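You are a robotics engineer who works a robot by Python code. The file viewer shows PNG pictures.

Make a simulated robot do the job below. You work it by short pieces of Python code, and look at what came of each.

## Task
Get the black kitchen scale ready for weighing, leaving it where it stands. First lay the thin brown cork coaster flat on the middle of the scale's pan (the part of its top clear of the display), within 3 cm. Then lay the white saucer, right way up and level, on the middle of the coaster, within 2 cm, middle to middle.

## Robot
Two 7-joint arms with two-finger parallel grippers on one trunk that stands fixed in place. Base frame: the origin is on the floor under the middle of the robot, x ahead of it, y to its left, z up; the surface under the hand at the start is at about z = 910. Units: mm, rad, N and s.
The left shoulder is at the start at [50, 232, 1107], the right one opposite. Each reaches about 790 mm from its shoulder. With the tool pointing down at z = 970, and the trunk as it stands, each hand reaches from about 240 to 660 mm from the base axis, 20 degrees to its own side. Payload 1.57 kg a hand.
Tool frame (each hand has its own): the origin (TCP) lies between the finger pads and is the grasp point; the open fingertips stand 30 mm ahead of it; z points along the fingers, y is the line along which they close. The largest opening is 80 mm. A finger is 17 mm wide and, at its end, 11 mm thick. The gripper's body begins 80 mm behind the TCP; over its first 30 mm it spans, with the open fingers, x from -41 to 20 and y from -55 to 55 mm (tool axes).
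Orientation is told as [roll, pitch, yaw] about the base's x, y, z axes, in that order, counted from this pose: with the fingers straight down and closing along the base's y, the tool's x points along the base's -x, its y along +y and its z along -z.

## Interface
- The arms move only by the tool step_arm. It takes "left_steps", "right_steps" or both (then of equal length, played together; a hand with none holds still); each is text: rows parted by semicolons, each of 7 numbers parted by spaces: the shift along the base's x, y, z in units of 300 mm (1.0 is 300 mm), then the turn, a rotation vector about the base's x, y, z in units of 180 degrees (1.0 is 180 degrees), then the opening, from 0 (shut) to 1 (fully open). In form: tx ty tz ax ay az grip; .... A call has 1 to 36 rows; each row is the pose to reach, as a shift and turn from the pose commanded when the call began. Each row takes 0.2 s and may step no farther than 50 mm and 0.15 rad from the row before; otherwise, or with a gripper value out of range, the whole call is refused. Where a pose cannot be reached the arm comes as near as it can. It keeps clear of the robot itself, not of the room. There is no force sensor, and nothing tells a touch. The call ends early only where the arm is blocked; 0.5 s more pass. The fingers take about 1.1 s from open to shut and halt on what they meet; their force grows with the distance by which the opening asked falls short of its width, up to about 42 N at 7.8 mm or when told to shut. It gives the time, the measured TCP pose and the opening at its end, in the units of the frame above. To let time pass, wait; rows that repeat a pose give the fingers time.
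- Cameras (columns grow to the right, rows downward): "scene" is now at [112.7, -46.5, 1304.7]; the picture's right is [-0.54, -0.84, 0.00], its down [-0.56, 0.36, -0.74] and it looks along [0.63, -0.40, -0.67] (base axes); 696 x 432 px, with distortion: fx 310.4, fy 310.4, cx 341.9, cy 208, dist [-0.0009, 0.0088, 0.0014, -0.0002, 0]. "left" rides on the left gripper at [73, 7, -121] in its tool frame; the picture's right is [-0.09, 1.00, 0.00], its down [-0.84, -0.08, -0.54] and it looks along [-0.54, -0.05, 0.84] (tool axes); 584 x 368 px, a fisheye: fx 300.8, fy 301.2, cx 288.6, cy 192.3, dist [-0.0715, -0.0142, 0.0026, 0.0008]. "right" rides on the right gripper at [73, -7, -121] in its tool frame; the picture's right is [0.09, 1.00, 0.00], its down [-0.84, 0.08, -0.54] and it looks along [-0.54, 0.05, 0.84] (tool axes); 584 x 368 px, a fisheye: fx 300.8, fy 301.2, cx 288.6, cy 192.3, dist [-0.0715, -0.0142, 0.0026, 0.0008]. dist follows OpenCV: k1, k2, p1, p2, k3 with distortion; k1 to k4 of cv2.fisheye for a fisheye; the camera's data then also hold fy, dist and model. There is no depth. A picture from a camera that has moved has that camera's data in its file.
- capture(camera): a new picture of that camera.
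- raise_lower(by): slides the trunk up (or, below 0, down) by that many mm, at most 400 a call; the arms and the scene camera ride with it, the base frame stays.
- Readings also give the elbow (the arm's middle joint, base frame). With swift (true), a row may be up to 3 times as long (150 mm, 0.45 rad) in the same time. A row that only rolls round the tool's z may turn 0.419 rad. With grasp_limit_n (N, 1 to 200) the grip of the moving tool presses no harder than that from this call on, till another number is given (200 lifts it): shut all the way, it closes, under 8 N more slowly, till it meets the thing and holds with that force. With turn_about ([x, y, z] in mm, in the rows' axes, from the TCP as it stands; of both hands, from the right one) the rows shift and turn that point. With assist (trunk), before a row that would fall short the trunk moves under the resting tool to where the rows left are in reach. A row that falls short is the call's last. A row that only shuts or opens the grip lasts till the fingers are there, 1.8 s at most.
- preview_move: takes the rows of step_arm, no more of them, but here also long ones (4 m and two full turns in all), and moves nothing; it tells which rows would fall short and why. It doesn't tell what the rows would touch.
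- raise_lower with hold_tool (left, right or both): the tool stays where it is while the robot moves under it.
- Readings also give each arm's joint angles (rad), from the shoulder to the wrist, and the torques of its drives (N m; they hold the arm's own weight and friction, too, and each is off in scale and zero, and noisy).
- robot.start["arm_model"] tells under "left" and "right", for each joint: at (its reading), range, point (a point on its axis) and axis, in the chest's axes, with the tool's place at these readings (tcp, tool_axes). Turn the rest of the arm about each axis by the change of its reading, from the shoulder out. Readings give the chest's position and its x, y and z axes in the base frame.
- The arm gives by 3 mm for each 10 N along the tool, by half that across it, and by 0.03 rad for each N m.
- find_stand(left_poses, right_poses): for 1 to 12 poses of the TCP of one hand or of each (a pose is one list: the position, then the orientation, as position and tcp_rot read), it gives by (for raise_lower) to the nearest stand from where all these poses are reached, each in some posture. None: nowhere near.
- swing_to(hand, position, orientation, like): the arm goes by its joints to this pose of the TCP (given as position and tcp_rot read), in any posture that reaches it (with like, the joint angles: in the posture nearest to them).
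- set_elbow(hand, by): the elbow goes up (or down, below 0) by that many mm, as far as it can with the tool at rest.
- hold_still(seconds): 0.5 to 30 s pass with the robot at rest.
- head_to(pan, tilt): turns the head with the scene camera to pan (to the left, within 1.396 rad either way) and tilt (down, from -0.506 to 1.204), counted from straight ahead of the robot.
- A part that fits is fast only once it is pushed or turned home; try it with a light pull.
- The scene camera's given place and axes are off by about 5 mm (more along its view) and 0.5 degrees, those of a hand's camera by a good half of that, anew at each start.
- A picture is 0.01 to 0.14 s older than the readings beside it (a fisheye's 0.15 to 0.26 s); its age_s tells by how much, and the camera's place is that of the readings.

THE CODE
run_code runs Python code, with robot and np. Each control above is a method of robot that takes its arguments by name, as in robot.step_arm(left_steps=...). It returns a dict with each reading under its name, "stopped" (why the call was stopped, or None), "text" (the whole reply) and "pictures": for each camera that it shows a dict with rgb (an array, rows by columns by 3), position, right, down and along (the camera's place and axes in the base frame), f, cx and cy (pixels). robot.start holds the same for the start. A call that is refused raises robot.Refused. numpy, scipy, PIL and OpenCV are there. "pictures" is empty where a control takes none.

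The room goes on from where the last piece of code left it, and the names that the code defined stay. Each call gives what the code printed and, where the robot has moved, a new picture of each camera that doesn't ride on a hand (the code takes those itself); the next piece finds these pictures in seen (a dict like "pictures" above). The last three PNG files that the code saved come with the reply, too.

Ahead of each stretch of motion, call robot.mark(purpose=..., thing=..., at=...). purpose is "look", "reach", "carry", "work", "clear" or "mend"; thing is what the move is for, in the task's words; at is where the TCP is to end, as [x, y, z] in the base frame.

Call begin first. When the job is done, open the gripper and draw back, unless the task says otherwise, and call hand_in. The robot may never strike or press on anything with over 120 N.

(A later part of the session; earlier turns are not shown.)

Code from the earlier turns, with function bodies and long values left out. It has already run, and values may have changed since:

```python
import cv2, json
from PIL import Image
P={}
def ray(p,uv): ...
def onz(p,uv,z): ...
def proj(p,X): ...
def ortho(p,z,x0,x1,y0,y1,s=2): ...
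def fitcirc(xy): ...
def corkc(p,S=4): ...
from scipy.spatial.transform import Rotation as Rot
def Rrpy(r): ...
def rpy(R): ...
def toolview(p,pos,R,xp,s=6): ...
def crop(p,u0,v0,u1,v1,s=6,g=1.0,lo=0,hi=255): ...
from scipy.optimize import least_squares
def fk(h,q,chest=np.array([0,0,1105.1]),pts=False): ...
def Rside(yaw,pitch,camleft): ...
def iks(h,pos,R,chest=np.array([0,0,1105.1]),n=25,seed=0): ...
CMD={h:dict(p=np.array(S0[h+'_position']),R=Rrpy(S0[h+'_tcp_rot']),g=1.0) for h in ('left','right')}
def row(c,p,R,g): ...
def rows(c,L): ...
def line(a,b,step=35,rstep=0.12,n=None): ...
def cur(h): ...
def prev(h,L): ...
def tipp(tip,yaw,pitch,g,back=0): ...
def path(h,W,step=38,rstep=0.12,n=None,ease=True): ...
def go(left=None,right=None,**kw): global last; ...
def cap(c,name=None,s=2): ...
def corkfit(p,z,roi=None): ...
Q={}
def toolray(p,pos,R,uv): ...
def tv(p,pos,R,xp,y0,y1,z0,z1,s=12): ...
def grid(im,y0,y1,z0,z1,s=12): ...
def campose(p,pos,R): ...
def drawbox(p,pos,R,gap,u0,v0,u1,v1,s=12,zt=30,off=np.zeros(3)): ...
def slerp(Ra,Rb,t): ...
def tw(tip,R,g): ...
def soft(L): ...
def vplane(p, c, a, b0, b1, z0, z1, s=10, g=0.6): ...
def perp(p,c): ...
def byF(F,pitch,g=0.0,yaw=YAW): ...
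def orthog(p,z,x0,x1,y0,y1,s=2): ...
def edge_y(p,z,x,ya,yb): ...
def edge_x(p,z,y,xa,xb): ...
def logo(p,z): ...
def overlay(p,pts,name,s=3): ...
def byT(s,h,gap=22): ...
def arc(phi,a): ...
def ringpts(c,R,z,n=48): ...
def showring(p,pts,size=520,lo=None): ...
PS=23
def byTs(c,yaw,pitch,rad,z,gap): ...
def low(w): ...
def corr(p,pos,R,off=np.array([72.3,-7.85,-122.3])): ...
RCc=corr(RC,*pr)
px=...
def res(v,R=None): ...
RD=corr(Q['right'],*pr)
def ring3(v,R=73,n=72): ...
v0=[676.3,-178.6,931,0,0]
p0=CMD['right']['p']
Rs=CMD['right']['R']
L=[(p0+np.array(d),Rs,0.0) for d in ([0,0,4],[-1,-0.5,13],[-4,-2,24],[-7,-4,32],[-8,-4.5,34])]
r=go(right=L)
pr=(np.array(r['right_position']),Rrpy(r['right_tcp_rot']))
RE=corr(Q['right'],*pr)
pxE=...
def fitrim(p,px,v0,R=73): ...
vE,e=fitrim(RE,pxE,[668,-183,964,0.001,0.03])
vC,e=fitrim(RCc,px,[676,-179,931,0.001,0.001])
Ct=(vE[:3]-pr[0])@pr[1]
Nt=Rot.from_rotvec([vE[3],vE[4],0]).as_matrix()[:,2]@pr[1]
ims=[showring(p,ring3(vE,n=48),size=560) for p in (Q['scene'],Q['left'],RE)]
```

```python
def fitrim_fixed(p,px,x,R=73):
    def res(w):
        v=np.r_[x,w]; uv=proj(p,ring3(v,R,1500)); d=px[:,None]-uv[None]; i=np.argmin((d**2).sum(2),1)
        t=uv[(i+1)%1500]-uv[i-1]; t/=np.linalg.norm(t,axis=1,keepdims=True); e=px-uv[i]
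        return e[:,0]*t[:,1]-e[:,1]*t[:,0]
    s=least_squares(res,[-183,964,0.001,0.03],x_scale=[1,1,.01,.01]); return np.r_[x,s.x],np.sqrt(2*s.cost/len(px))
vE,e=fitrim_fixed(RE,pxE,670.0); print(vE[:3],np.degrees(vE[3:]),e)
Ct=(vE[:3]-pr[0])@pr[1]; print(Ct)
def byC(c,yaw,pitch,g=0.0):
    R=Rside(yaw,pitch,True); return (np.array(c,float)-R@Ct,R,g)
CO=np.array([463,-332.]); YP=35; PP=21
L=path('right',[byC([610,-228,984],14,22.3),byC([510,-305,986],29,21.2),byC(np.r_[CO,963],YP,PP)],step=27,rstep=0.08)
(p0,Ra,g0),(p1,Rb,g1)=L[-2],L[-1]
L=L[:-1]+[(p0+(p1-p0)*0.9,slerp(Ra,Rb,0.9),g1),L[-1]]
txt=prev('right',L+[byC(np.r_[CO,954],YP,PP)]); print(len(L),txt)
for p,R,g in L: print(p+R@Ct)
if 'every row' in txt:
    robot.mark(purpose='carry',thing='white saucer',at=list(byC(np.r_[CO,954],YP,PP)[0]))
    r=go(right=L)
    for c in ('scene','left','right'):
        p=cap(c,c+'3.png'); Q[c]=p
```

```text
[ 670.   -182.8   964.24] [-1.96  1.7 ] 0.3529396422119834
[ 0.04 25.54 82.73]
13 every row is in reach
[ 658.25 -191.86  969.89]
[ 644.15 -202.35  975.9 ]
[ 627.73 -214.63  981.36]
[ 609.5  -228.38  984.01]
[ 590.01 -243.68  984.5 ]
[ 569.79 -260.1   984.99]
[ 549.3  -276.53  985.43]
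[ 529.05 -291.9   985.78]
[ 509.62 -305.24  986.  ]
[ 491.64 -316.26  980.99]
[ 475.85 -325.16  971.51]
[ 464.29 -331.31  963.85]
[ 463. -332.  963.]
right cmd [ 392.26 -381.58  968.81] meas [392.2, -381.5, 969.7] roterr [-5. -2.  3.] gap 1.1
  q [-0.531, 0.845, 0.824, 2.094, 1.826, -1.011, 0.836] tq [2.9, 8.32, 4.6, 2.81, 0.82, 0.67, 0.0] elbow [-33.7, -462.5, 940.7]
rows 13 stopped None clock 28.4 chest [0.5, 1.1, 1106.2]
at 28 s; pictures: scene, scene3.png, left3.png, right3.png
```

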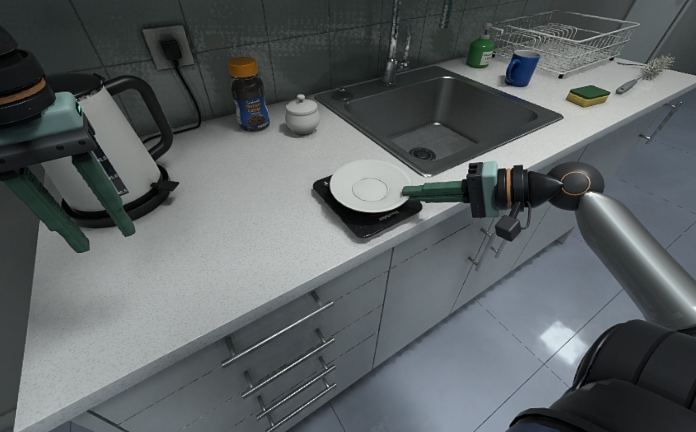

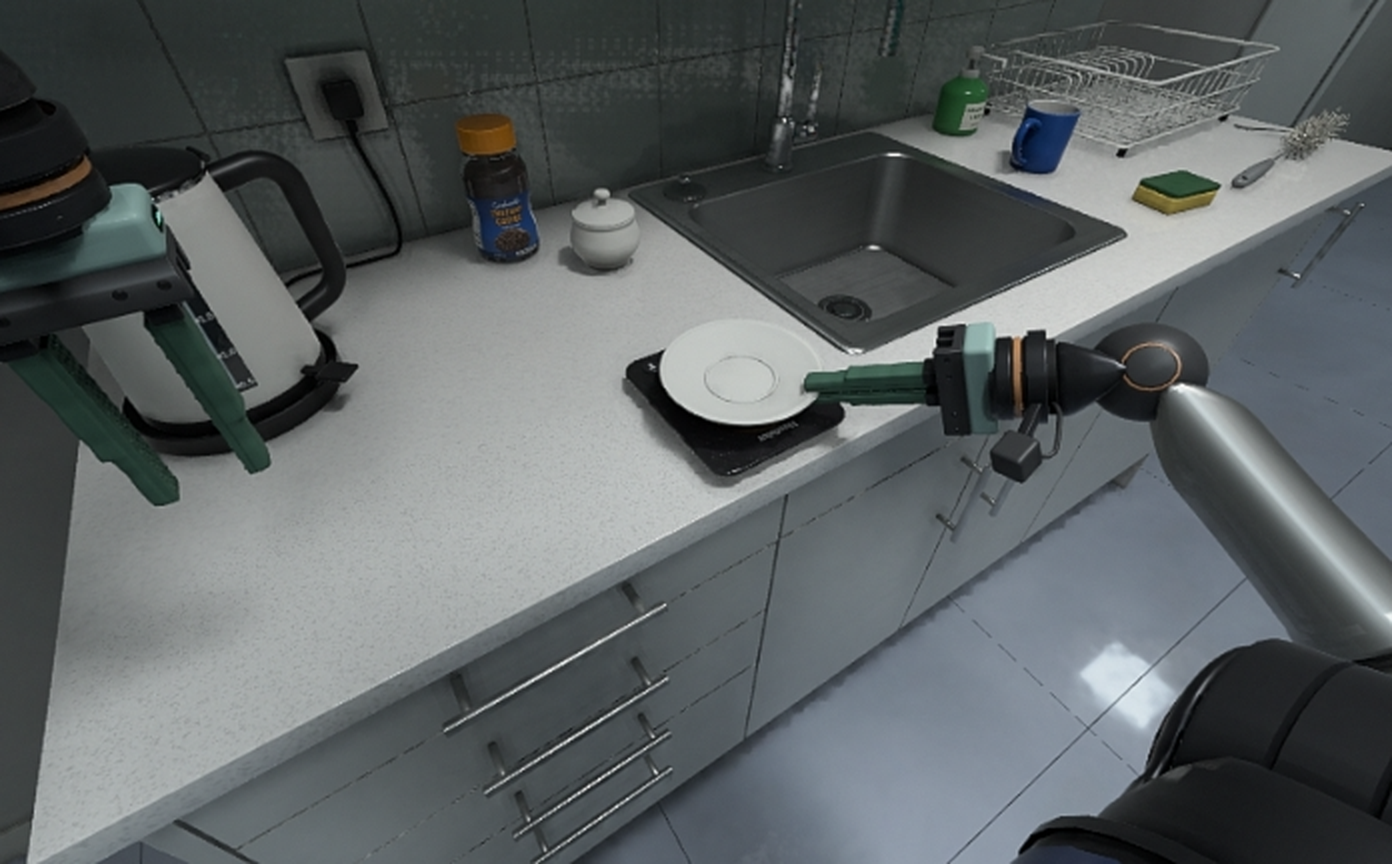

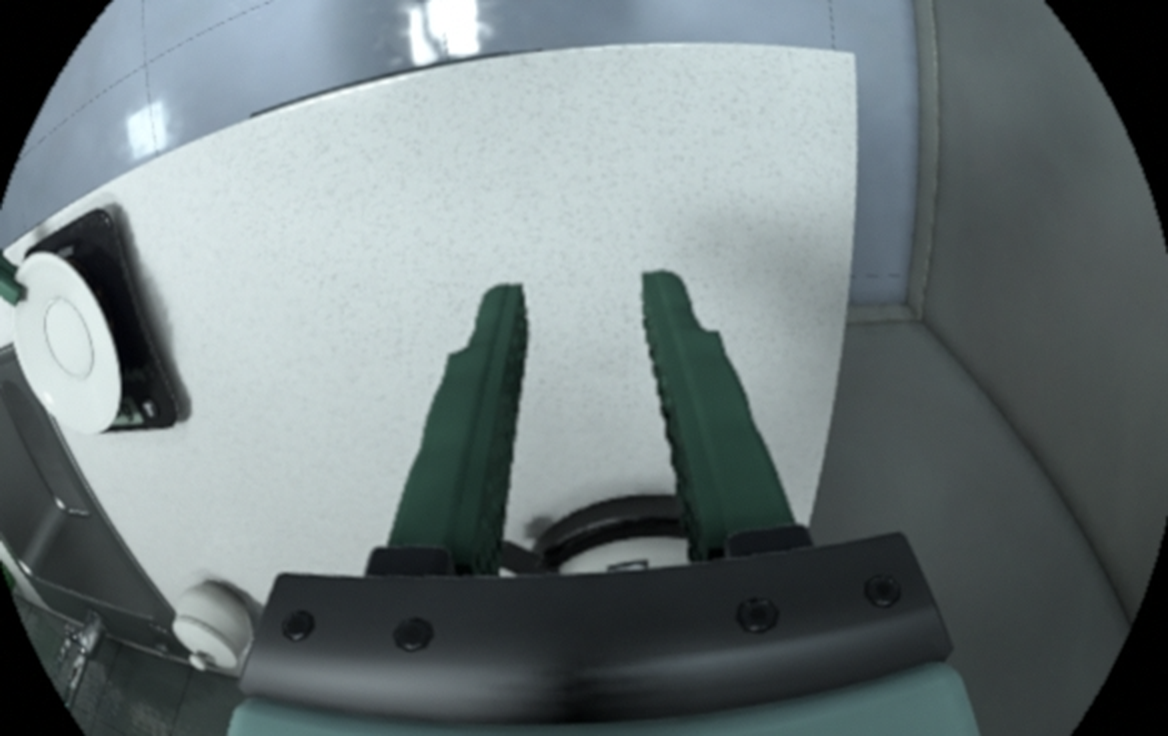

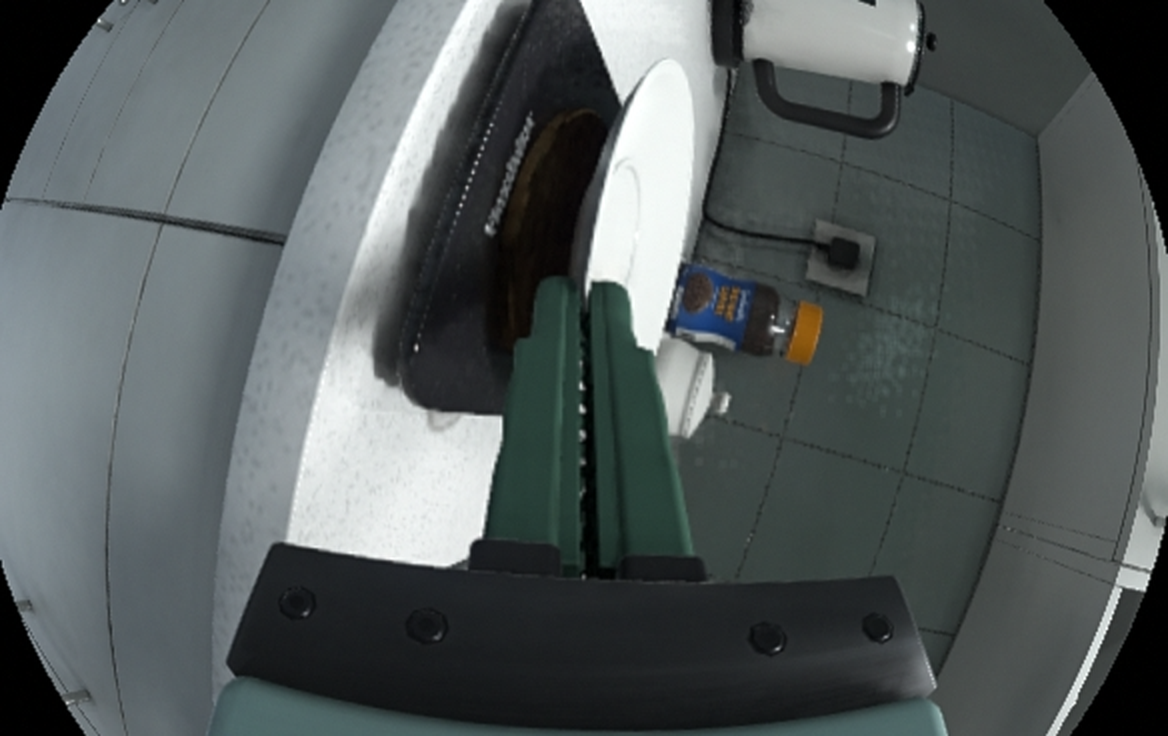

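```python
pr=(np.array(r['right_position']),Rrpy(r['right_tcp_rot']))
RF=corr(Q['right'],*pr); print(campose(Q['right'],*pr)[0])
Cw=pr[0]+pr[1]@Ct; print('saucer rim centre',Cw)
for z in (923,925,927,929,931):
    print(z,'logo',logo(RF,z),'left',edge_y(RF,z,430,-270,-240),'right',edge_y(RF,z,415,-415,-390))
im=crop(RF,190,0,370,220,6,0.45).copy()
for z,col in ((932.8,(255,0,0)),(927,(0,255,255))):
    for w in proj(RF,ringpts(CO,49.5,z,60)): cv2.circle(im,tuple(int(t) for t in (w-[190,0]+0.5)*6),1,col,-1)
Image.fromarray(im).save('c2.png')
pts=ringpts(Cw,73,Cw[2])
ims=[showring(Q['scene'],pts+[-3.3,-3.7,0],size=560),showring(Q['left'],pts,size=560),showring(RF,pts,size=560)]
Image.fromarray(np.hstack(ims)).save('c1.png')
```

```text
[  73.19   -6.76 -121.46]
saucer rim centre [ 462.81 -331.74  963.78]
923 logo [ 415.64 -328.84   13.62] left -251.75 right -405.625
925 logo [ 411.8  -330.15   13.12] left -255.0 right -405.375
927 logo [ 407.95 -331.53   12.64] left -258.25 right -405.0
929 logo [ 404.1  -332.94   12.23] left -261.625 right -404.5
931 logo [ 400.27 -334.3    11.83] left -264.875 right -403.875
at 28 s; pictures: c2.png, c1.png
```

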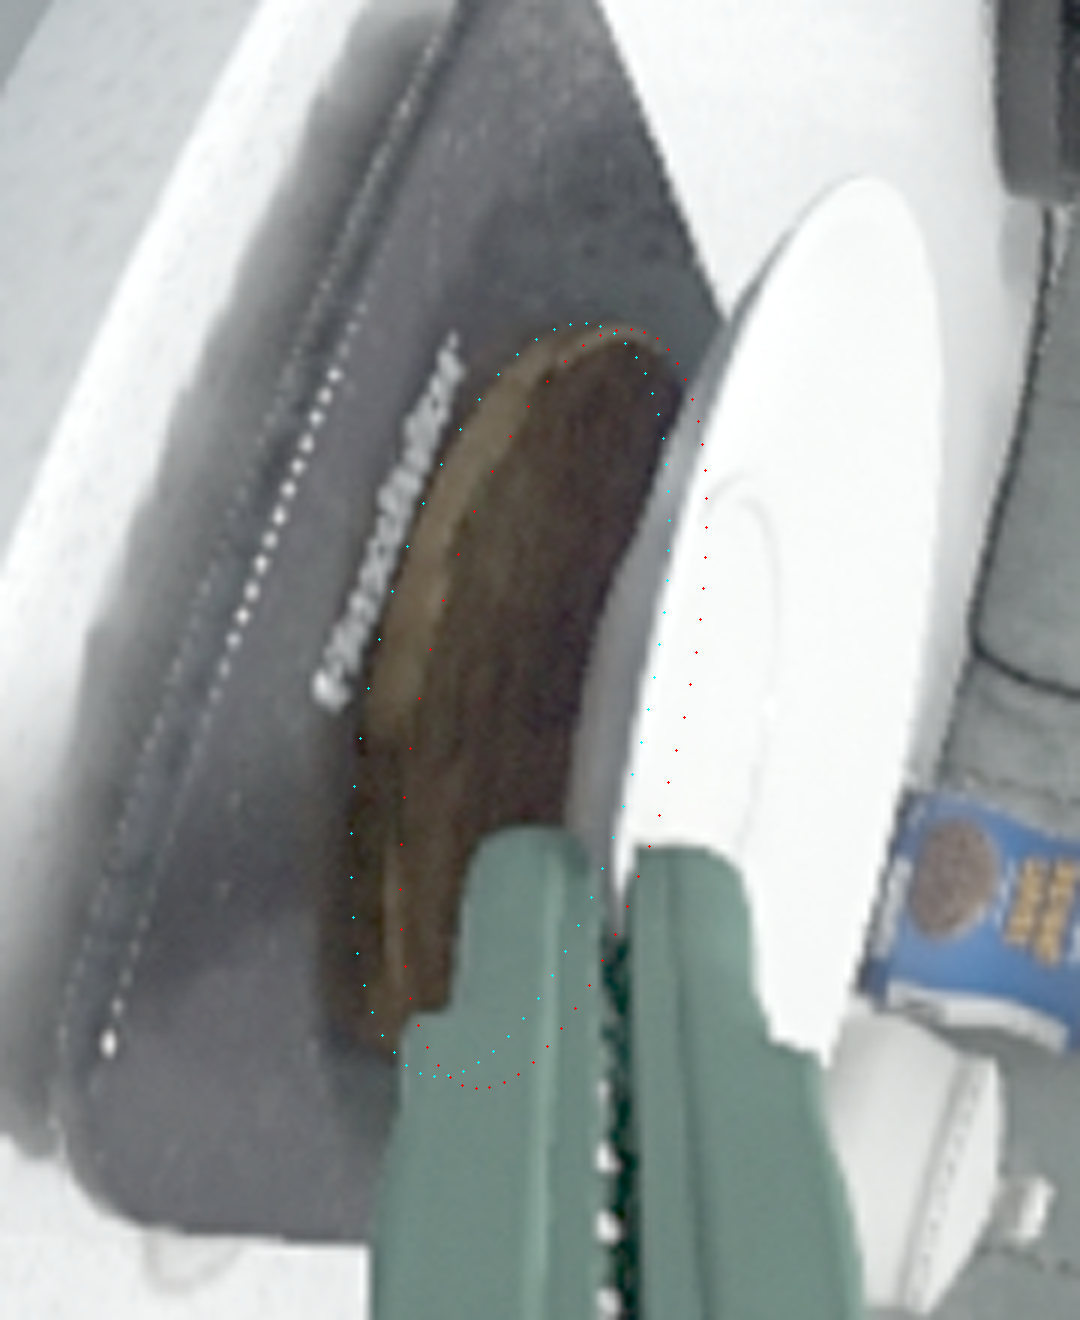

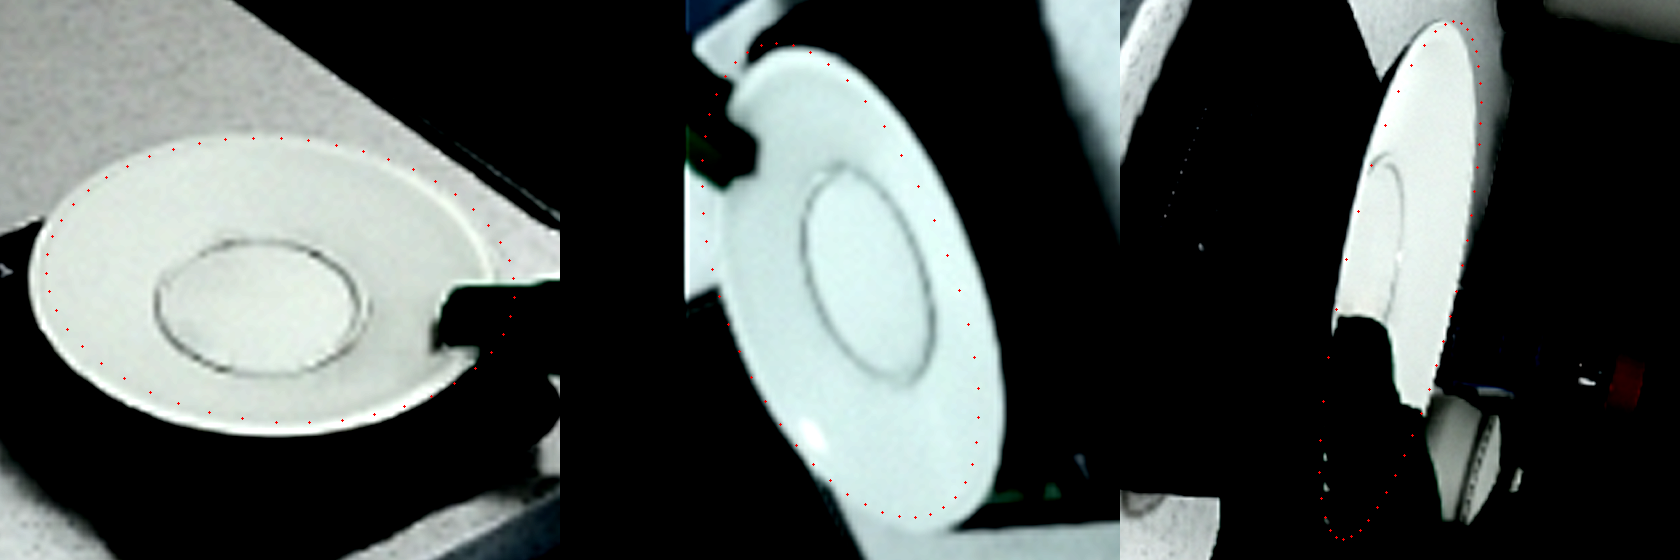

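```python
CO2=CO+[0,-1.5]
L=[byC(np.r_[CO+[0,-0.8],958.5],YP,PP),byC(np.r_[CO2,955],YP,PP),byC(np.r_[CO2,953.5],YP,PP)]
r=go(right=L)
for c in ('scene','left','right'):
    p=cap(c,c+'3.png'); Q[c]=p
pr=(np.array(r['right_position']),Rrpy(r['right_tcp_rot'])); print(pr[0]+pr[1]@Ct)
Image.fromarray(np.hstack([crop(RF,220,10,370,220,5,0.45),crop(Q['right'],220,10,370,220,5,0.45)])).save('c2.png')
```

```text
right cmd [ 392.26 -383.08  959.31] meas [392.3, -382.4, 960.6] roterr [ 4. -4. -0.] gap 1.1
  q [-0.529, 0.824, 0.805, 2.082, 1.827, -1.007, 0.806] tq [3.36, 7.81, 4.01, 2.73, 0.74, 0.45, -0.18] elbow [-34.3, -459.0, 934.6]
rows 3 stopped None clock 29.2 chest [0.3, 1.2, 1106.3]
[ 463.07 -332.8   955.29]
at 29 s; pictures: scene, left3.png, right3.png, c2.png
```

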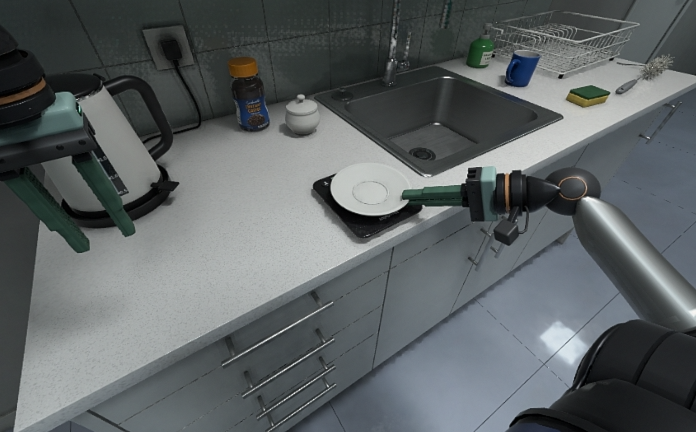

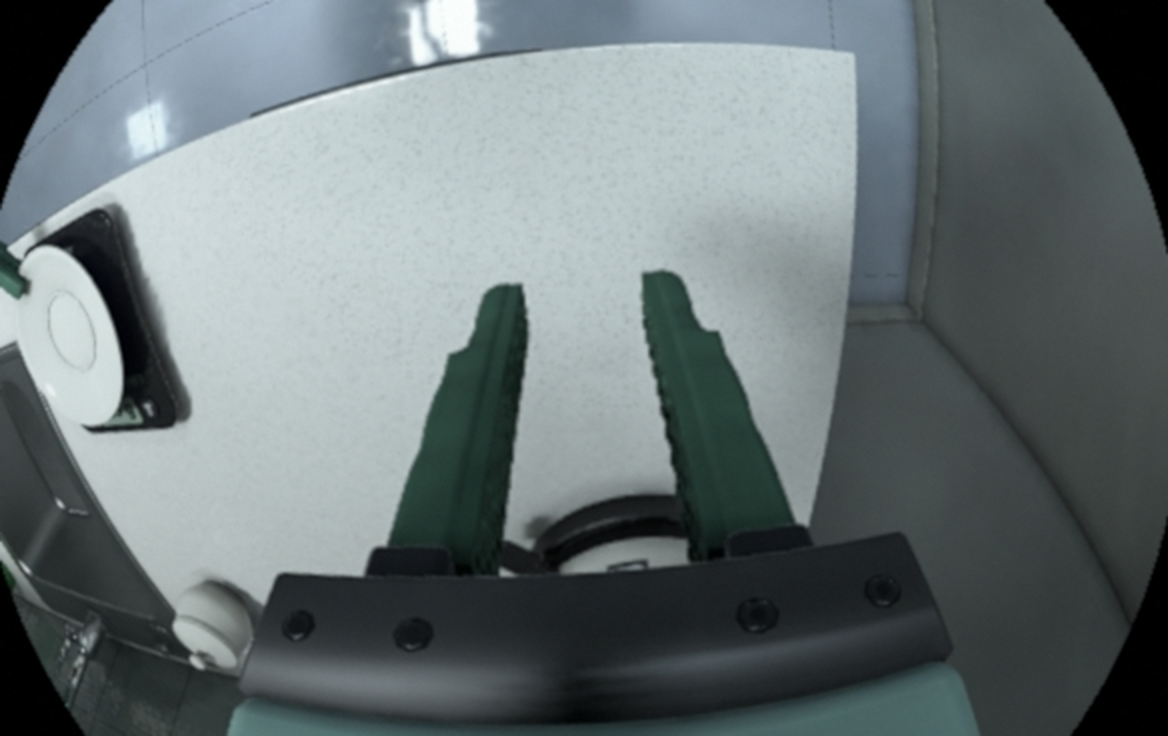

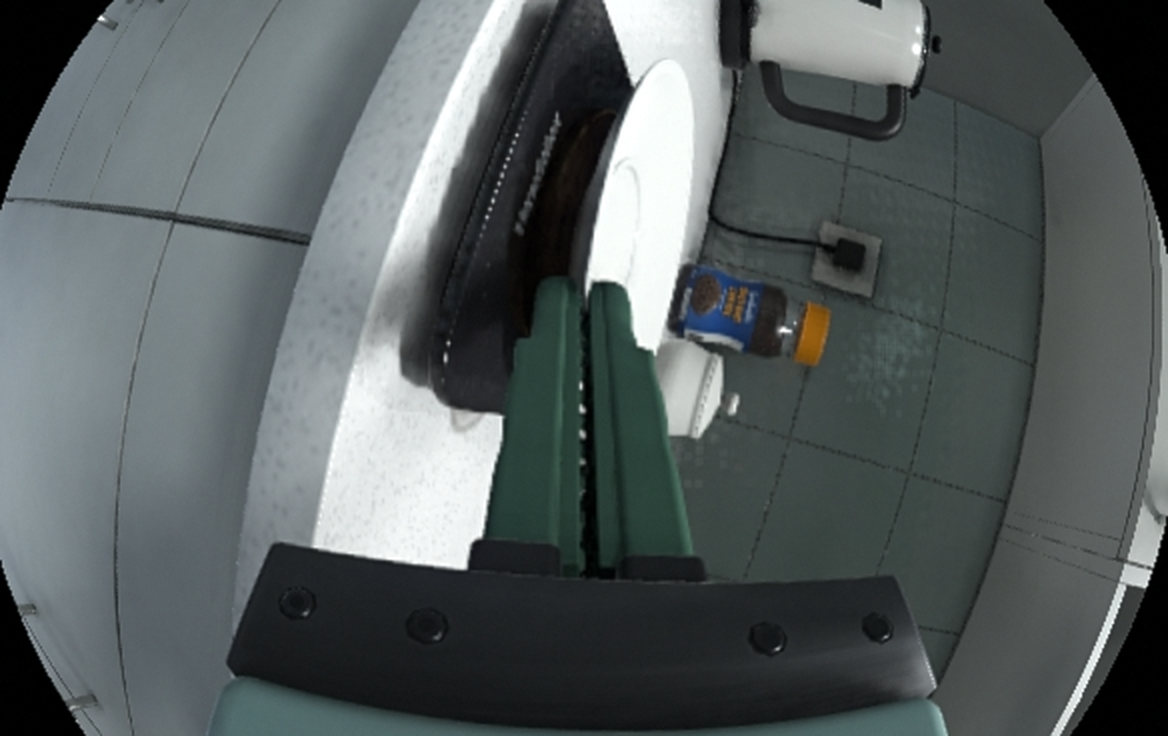

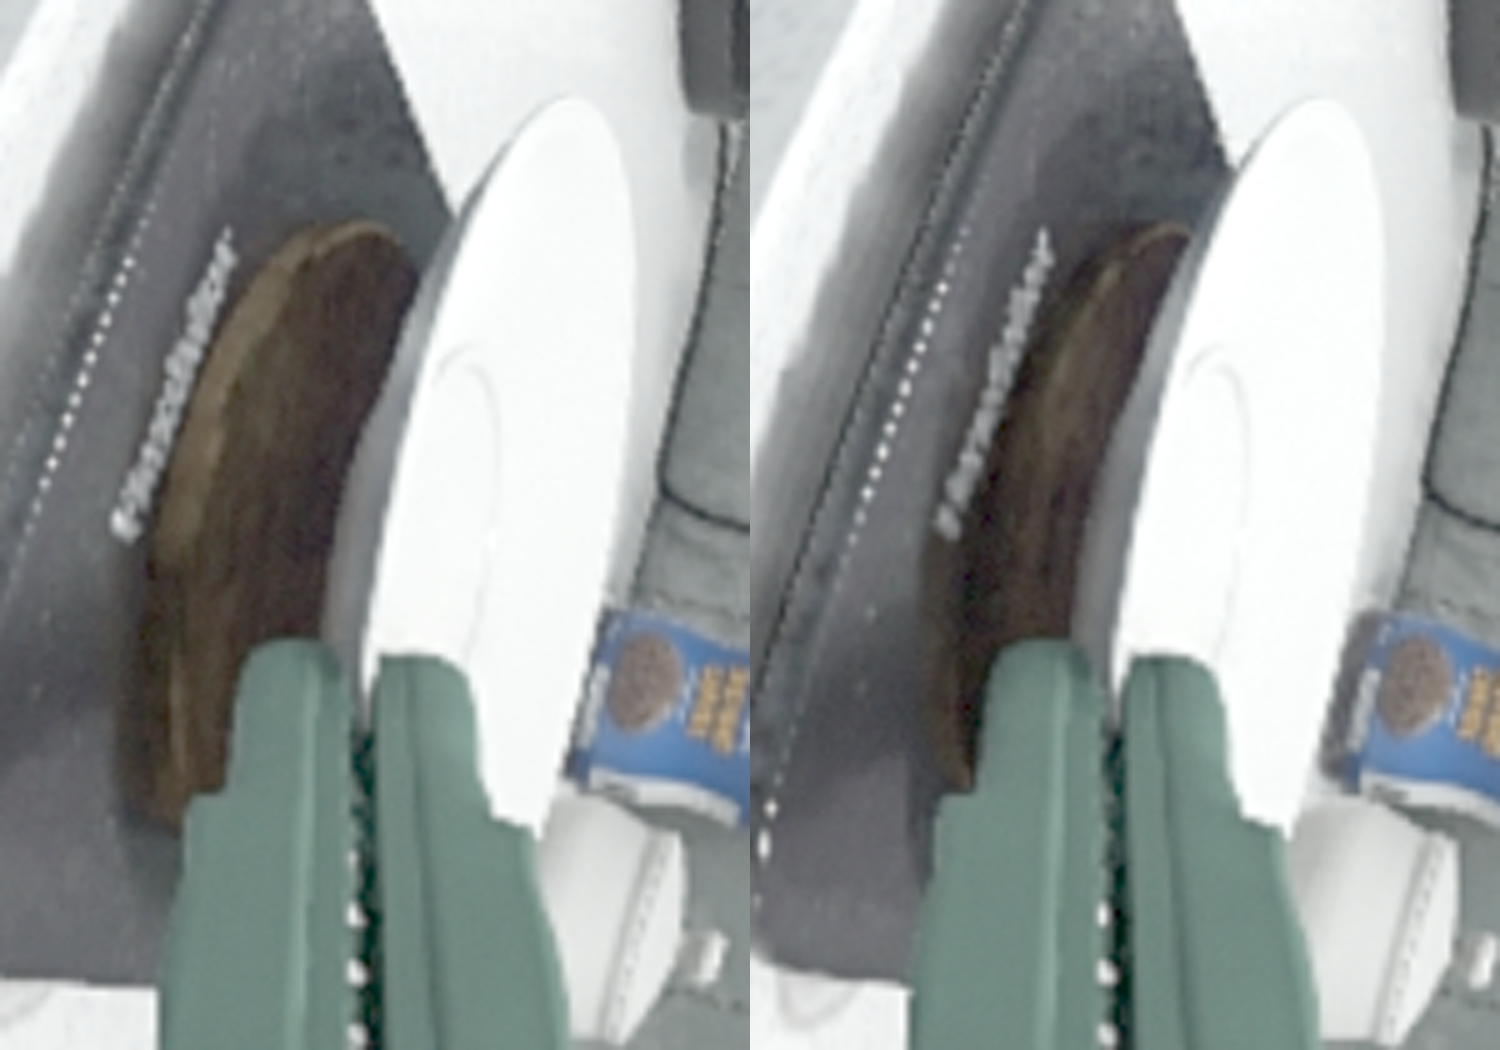

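```python
p0=CMD['right']['p']; Rq=CMD['right']['R']; zt=Rq[:,2]
g1=11/80
L=[(p0,Rq,g1),(p0-5*zt+[0,0,-0.5],Rq,g1),(p0-15*zt+[0,0,-0.5],Rq,g1),(p0-30*zt,Rq,g1),(p0-48*zt+[0,-4,12],Rq,0.3),(p0-62*zt+[0,-12,34],Rq,0.6),(p0-70*zt+[0,-20,56],Rq,0.9),(p0-73*zt+[0,-24,68],Rq,1.0)]
txt=prev('right',L); print(txt,L[-1][0])
if 'every row' in txt:
    robot.mark(purpose='clear',thing='white saucer',at=list(L[-1][0]))
    r=go(right=L)
    for c in ('scene','left','right'):
        p=cap(c,c+'3.png'); Q[c]=p
```

```text
every row is in reach [ 336.43 -446.17 1053.47]
right cmd [ 336.43 -446.17 1053.47] meas [334.9, -445.6, 1054.6] roterr [-2.  1. -0.] gap 80.1
  q [-0.593, 0.892, 1.257, 1.99, 2.04, -1.335, 0.878] tq [1.42, 8.65, 3.59, 2.0, 0.59, 0.48, -0.13] elbow [-39.8, -469.9, 963.9]
rows 8 stopped None clock 31.6 chest [0.4, 1.2, 1106.2]
at 32 s; pictures: scene, scene3.png, left3.png, right3.png
```

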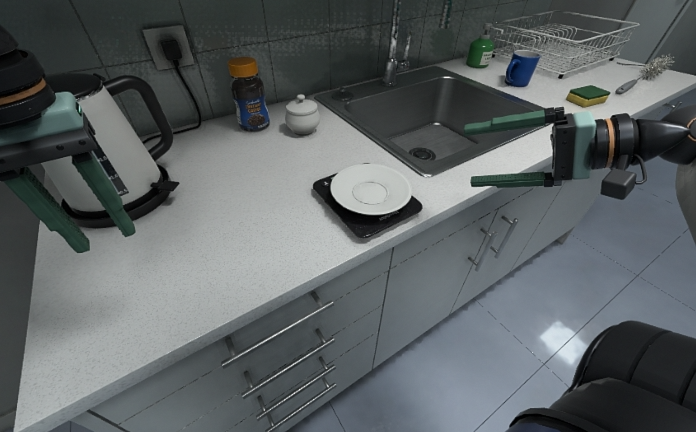

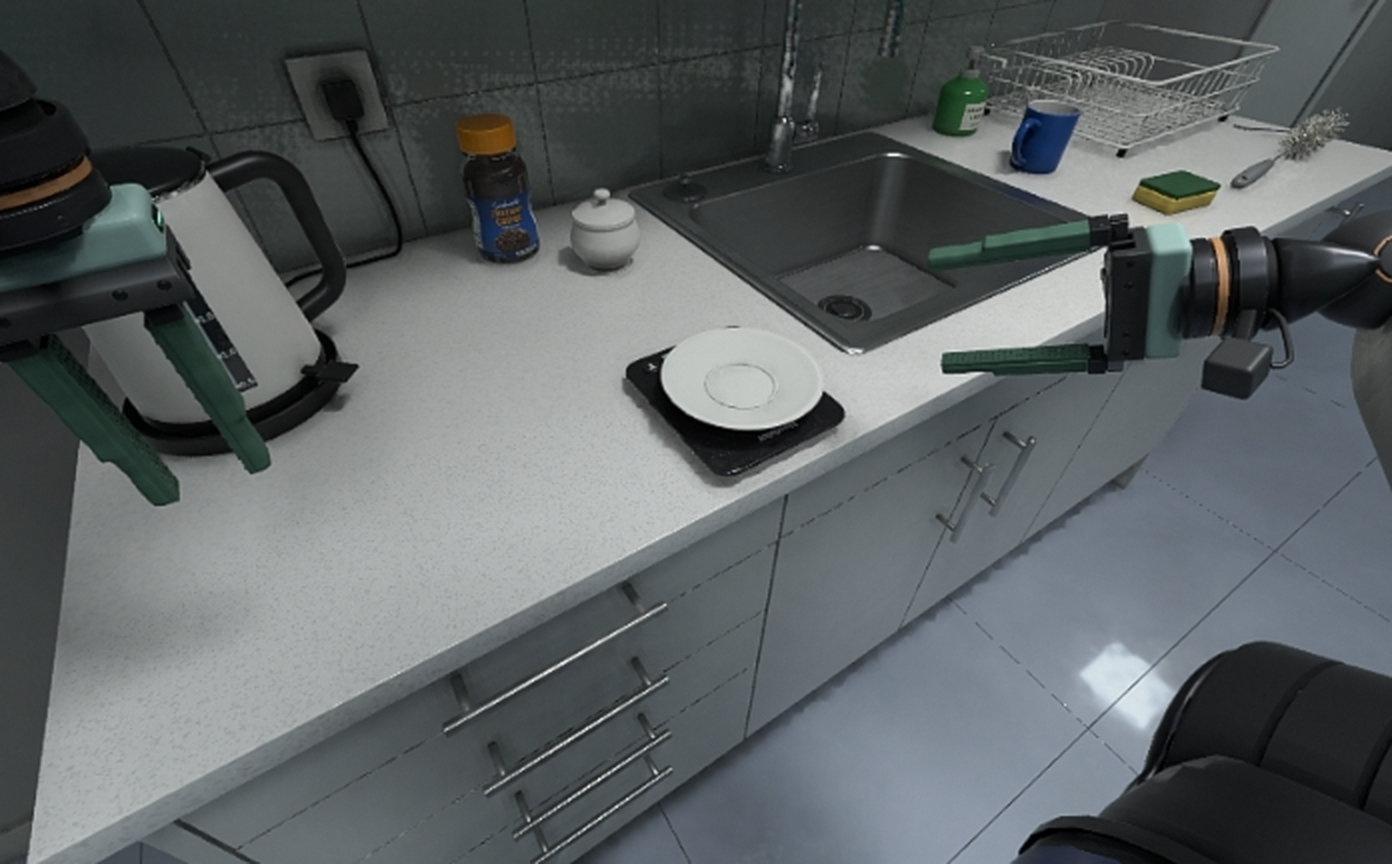

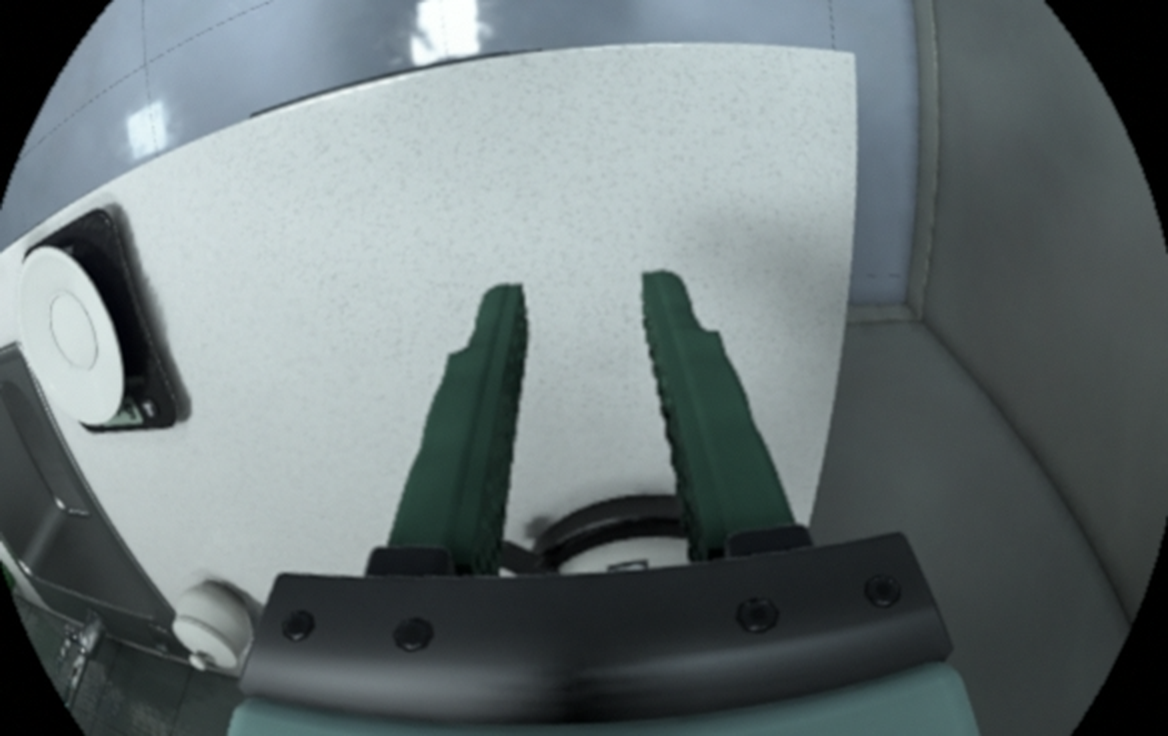

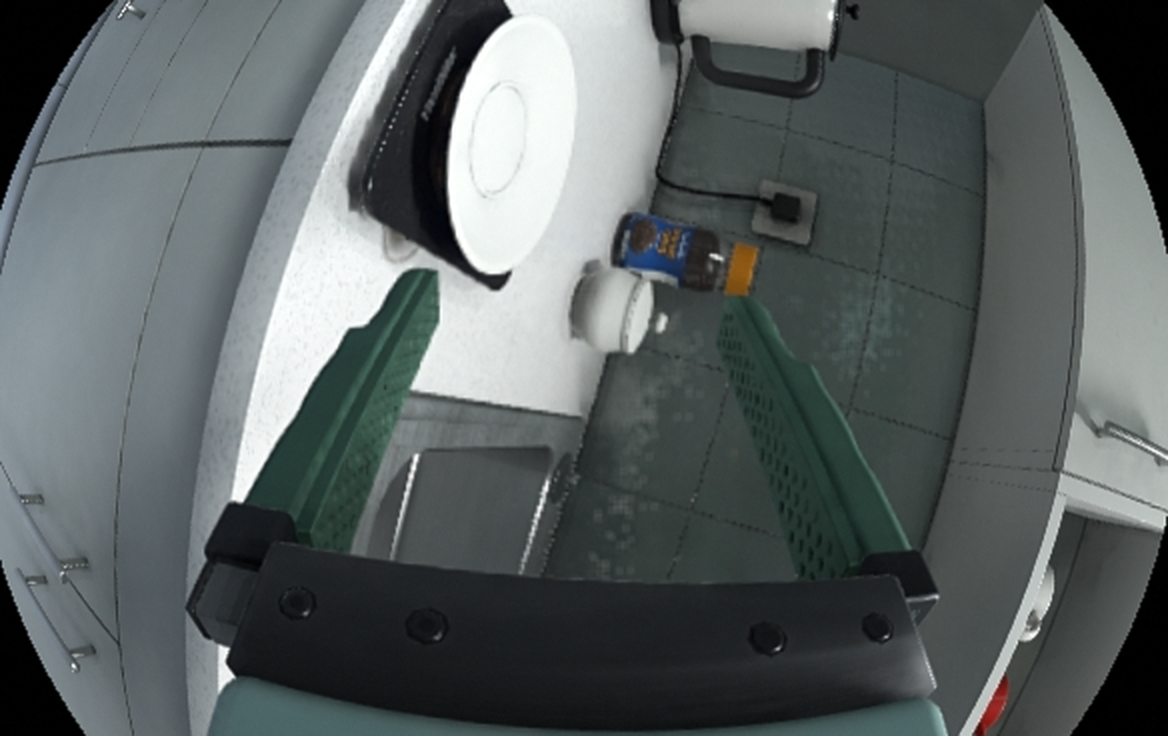

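```python
def rimfit(p,c0,z,R=73.5):
    out=[]
    g=cv2.GaussianBlur(p['rgb'].mean(2).astype(np.float32),(0,0),0.5)
    for a in np.linspace(0,2*np.pi,120,endpoint=False):
        rs=np.arange(60,90,0.25); X=np.stack([c0[0]+rs*np.cos(a),c0[1]+rs*np.sin(a),np.full(len(rs),z)],1)
        uv=proj(p,X).astype(np.float32); v=cv2.remap(g,uv[None,:,0].copy(),uv[None,:,1].copy(),cv2.INTER_CUBIC)[0]
        d=-np.gradient(v); i=np.argmax(d)
        if v[:20].mean()-v[min(i+16,len(v)-1)]>70: out.append(X[i,:2])
    out=np.array(out); return fitcirc(out),len(out)
for c in ('scene','left'): print(c,'saucer',rimfit(Q[c],[461,-331],954))
print('coaster was: scene (458.7,-333.4), left (461.1,-328.9)')
Image.fromarray(np.hstack([ortho(Q[c],954,370,590,-430,-230,2.6) for c in ('scene','left','right')])).save('o.png')
Image.fromarray(np.hstack([crop(P['scene'],290,140,450,260,5),crop(Q['scene'],290,140,450,260,5)])).save('c1.png')
Image.fromarray(crop(Q['right'],160,0,310,160,6,0.5)).save('c2.png')
```

```text
scene saucer ((array([ 461.92, -332.31]), np.float64(74.54971128503185), np.float64(0.7198990778961722)), 65)
left saucer ((array([ 465.06, -330.95]), np.float64(77.06844471356729), np.float64(3.5810157457699807)), 88)
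coaster was: scene (458.7,-333.4), left (461.1,-328.9)
at 32 s; pictures: o.png, c1.png, c2.png
```

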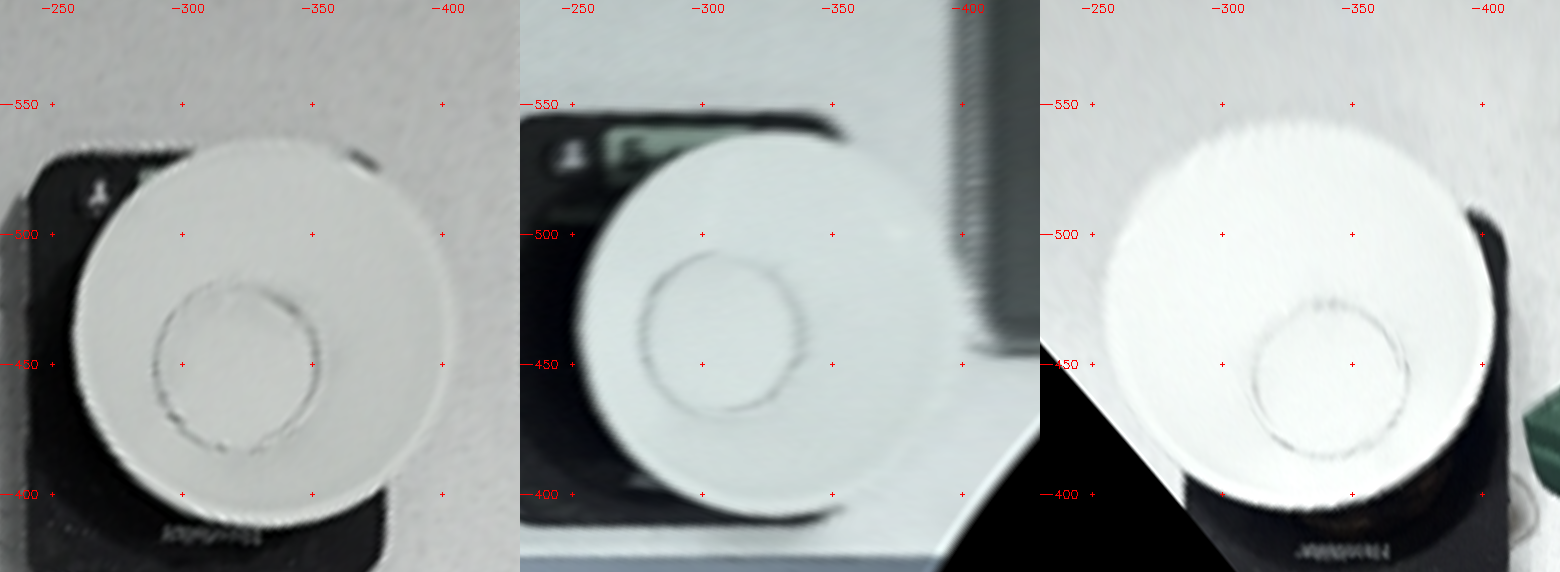

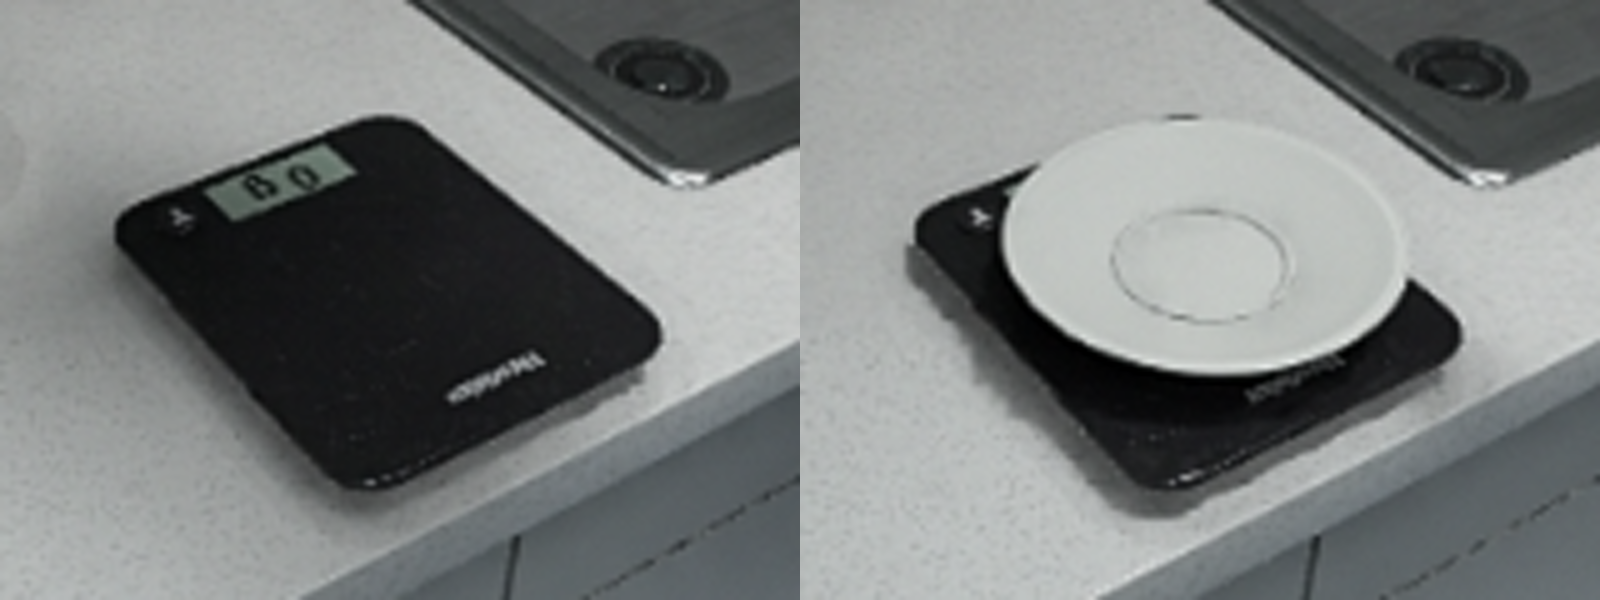

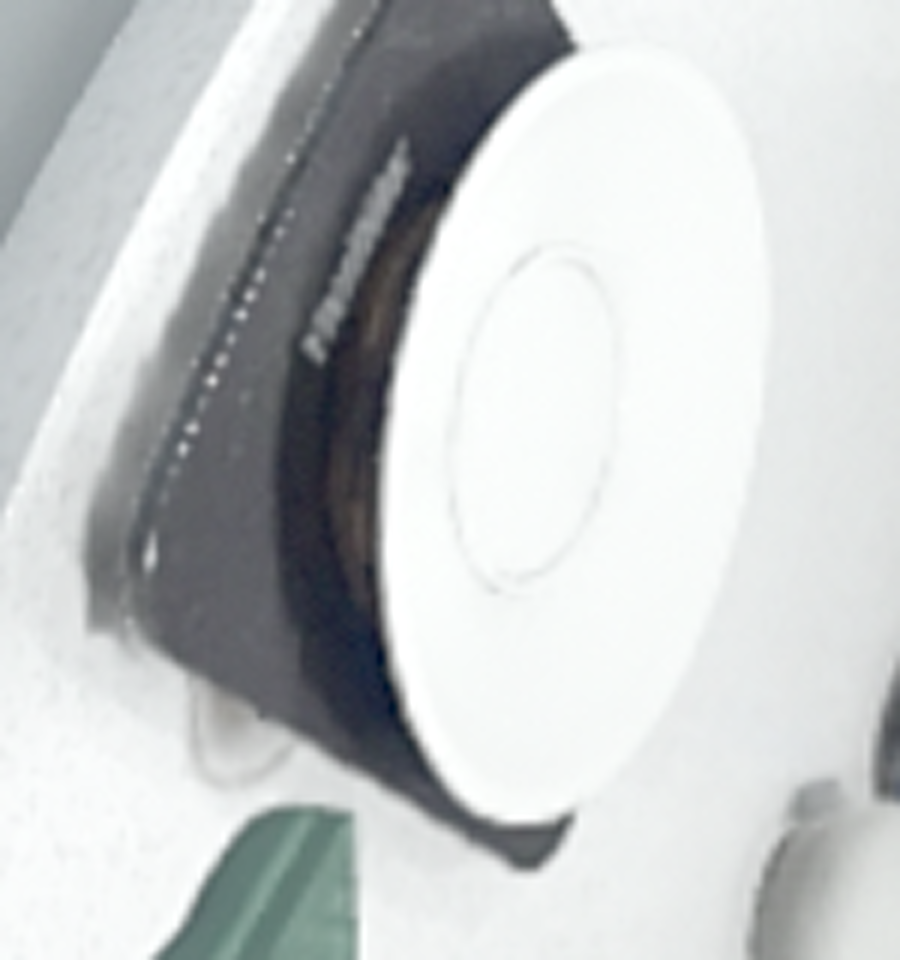

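Request:
hand_in()

```text
Handed in.
```

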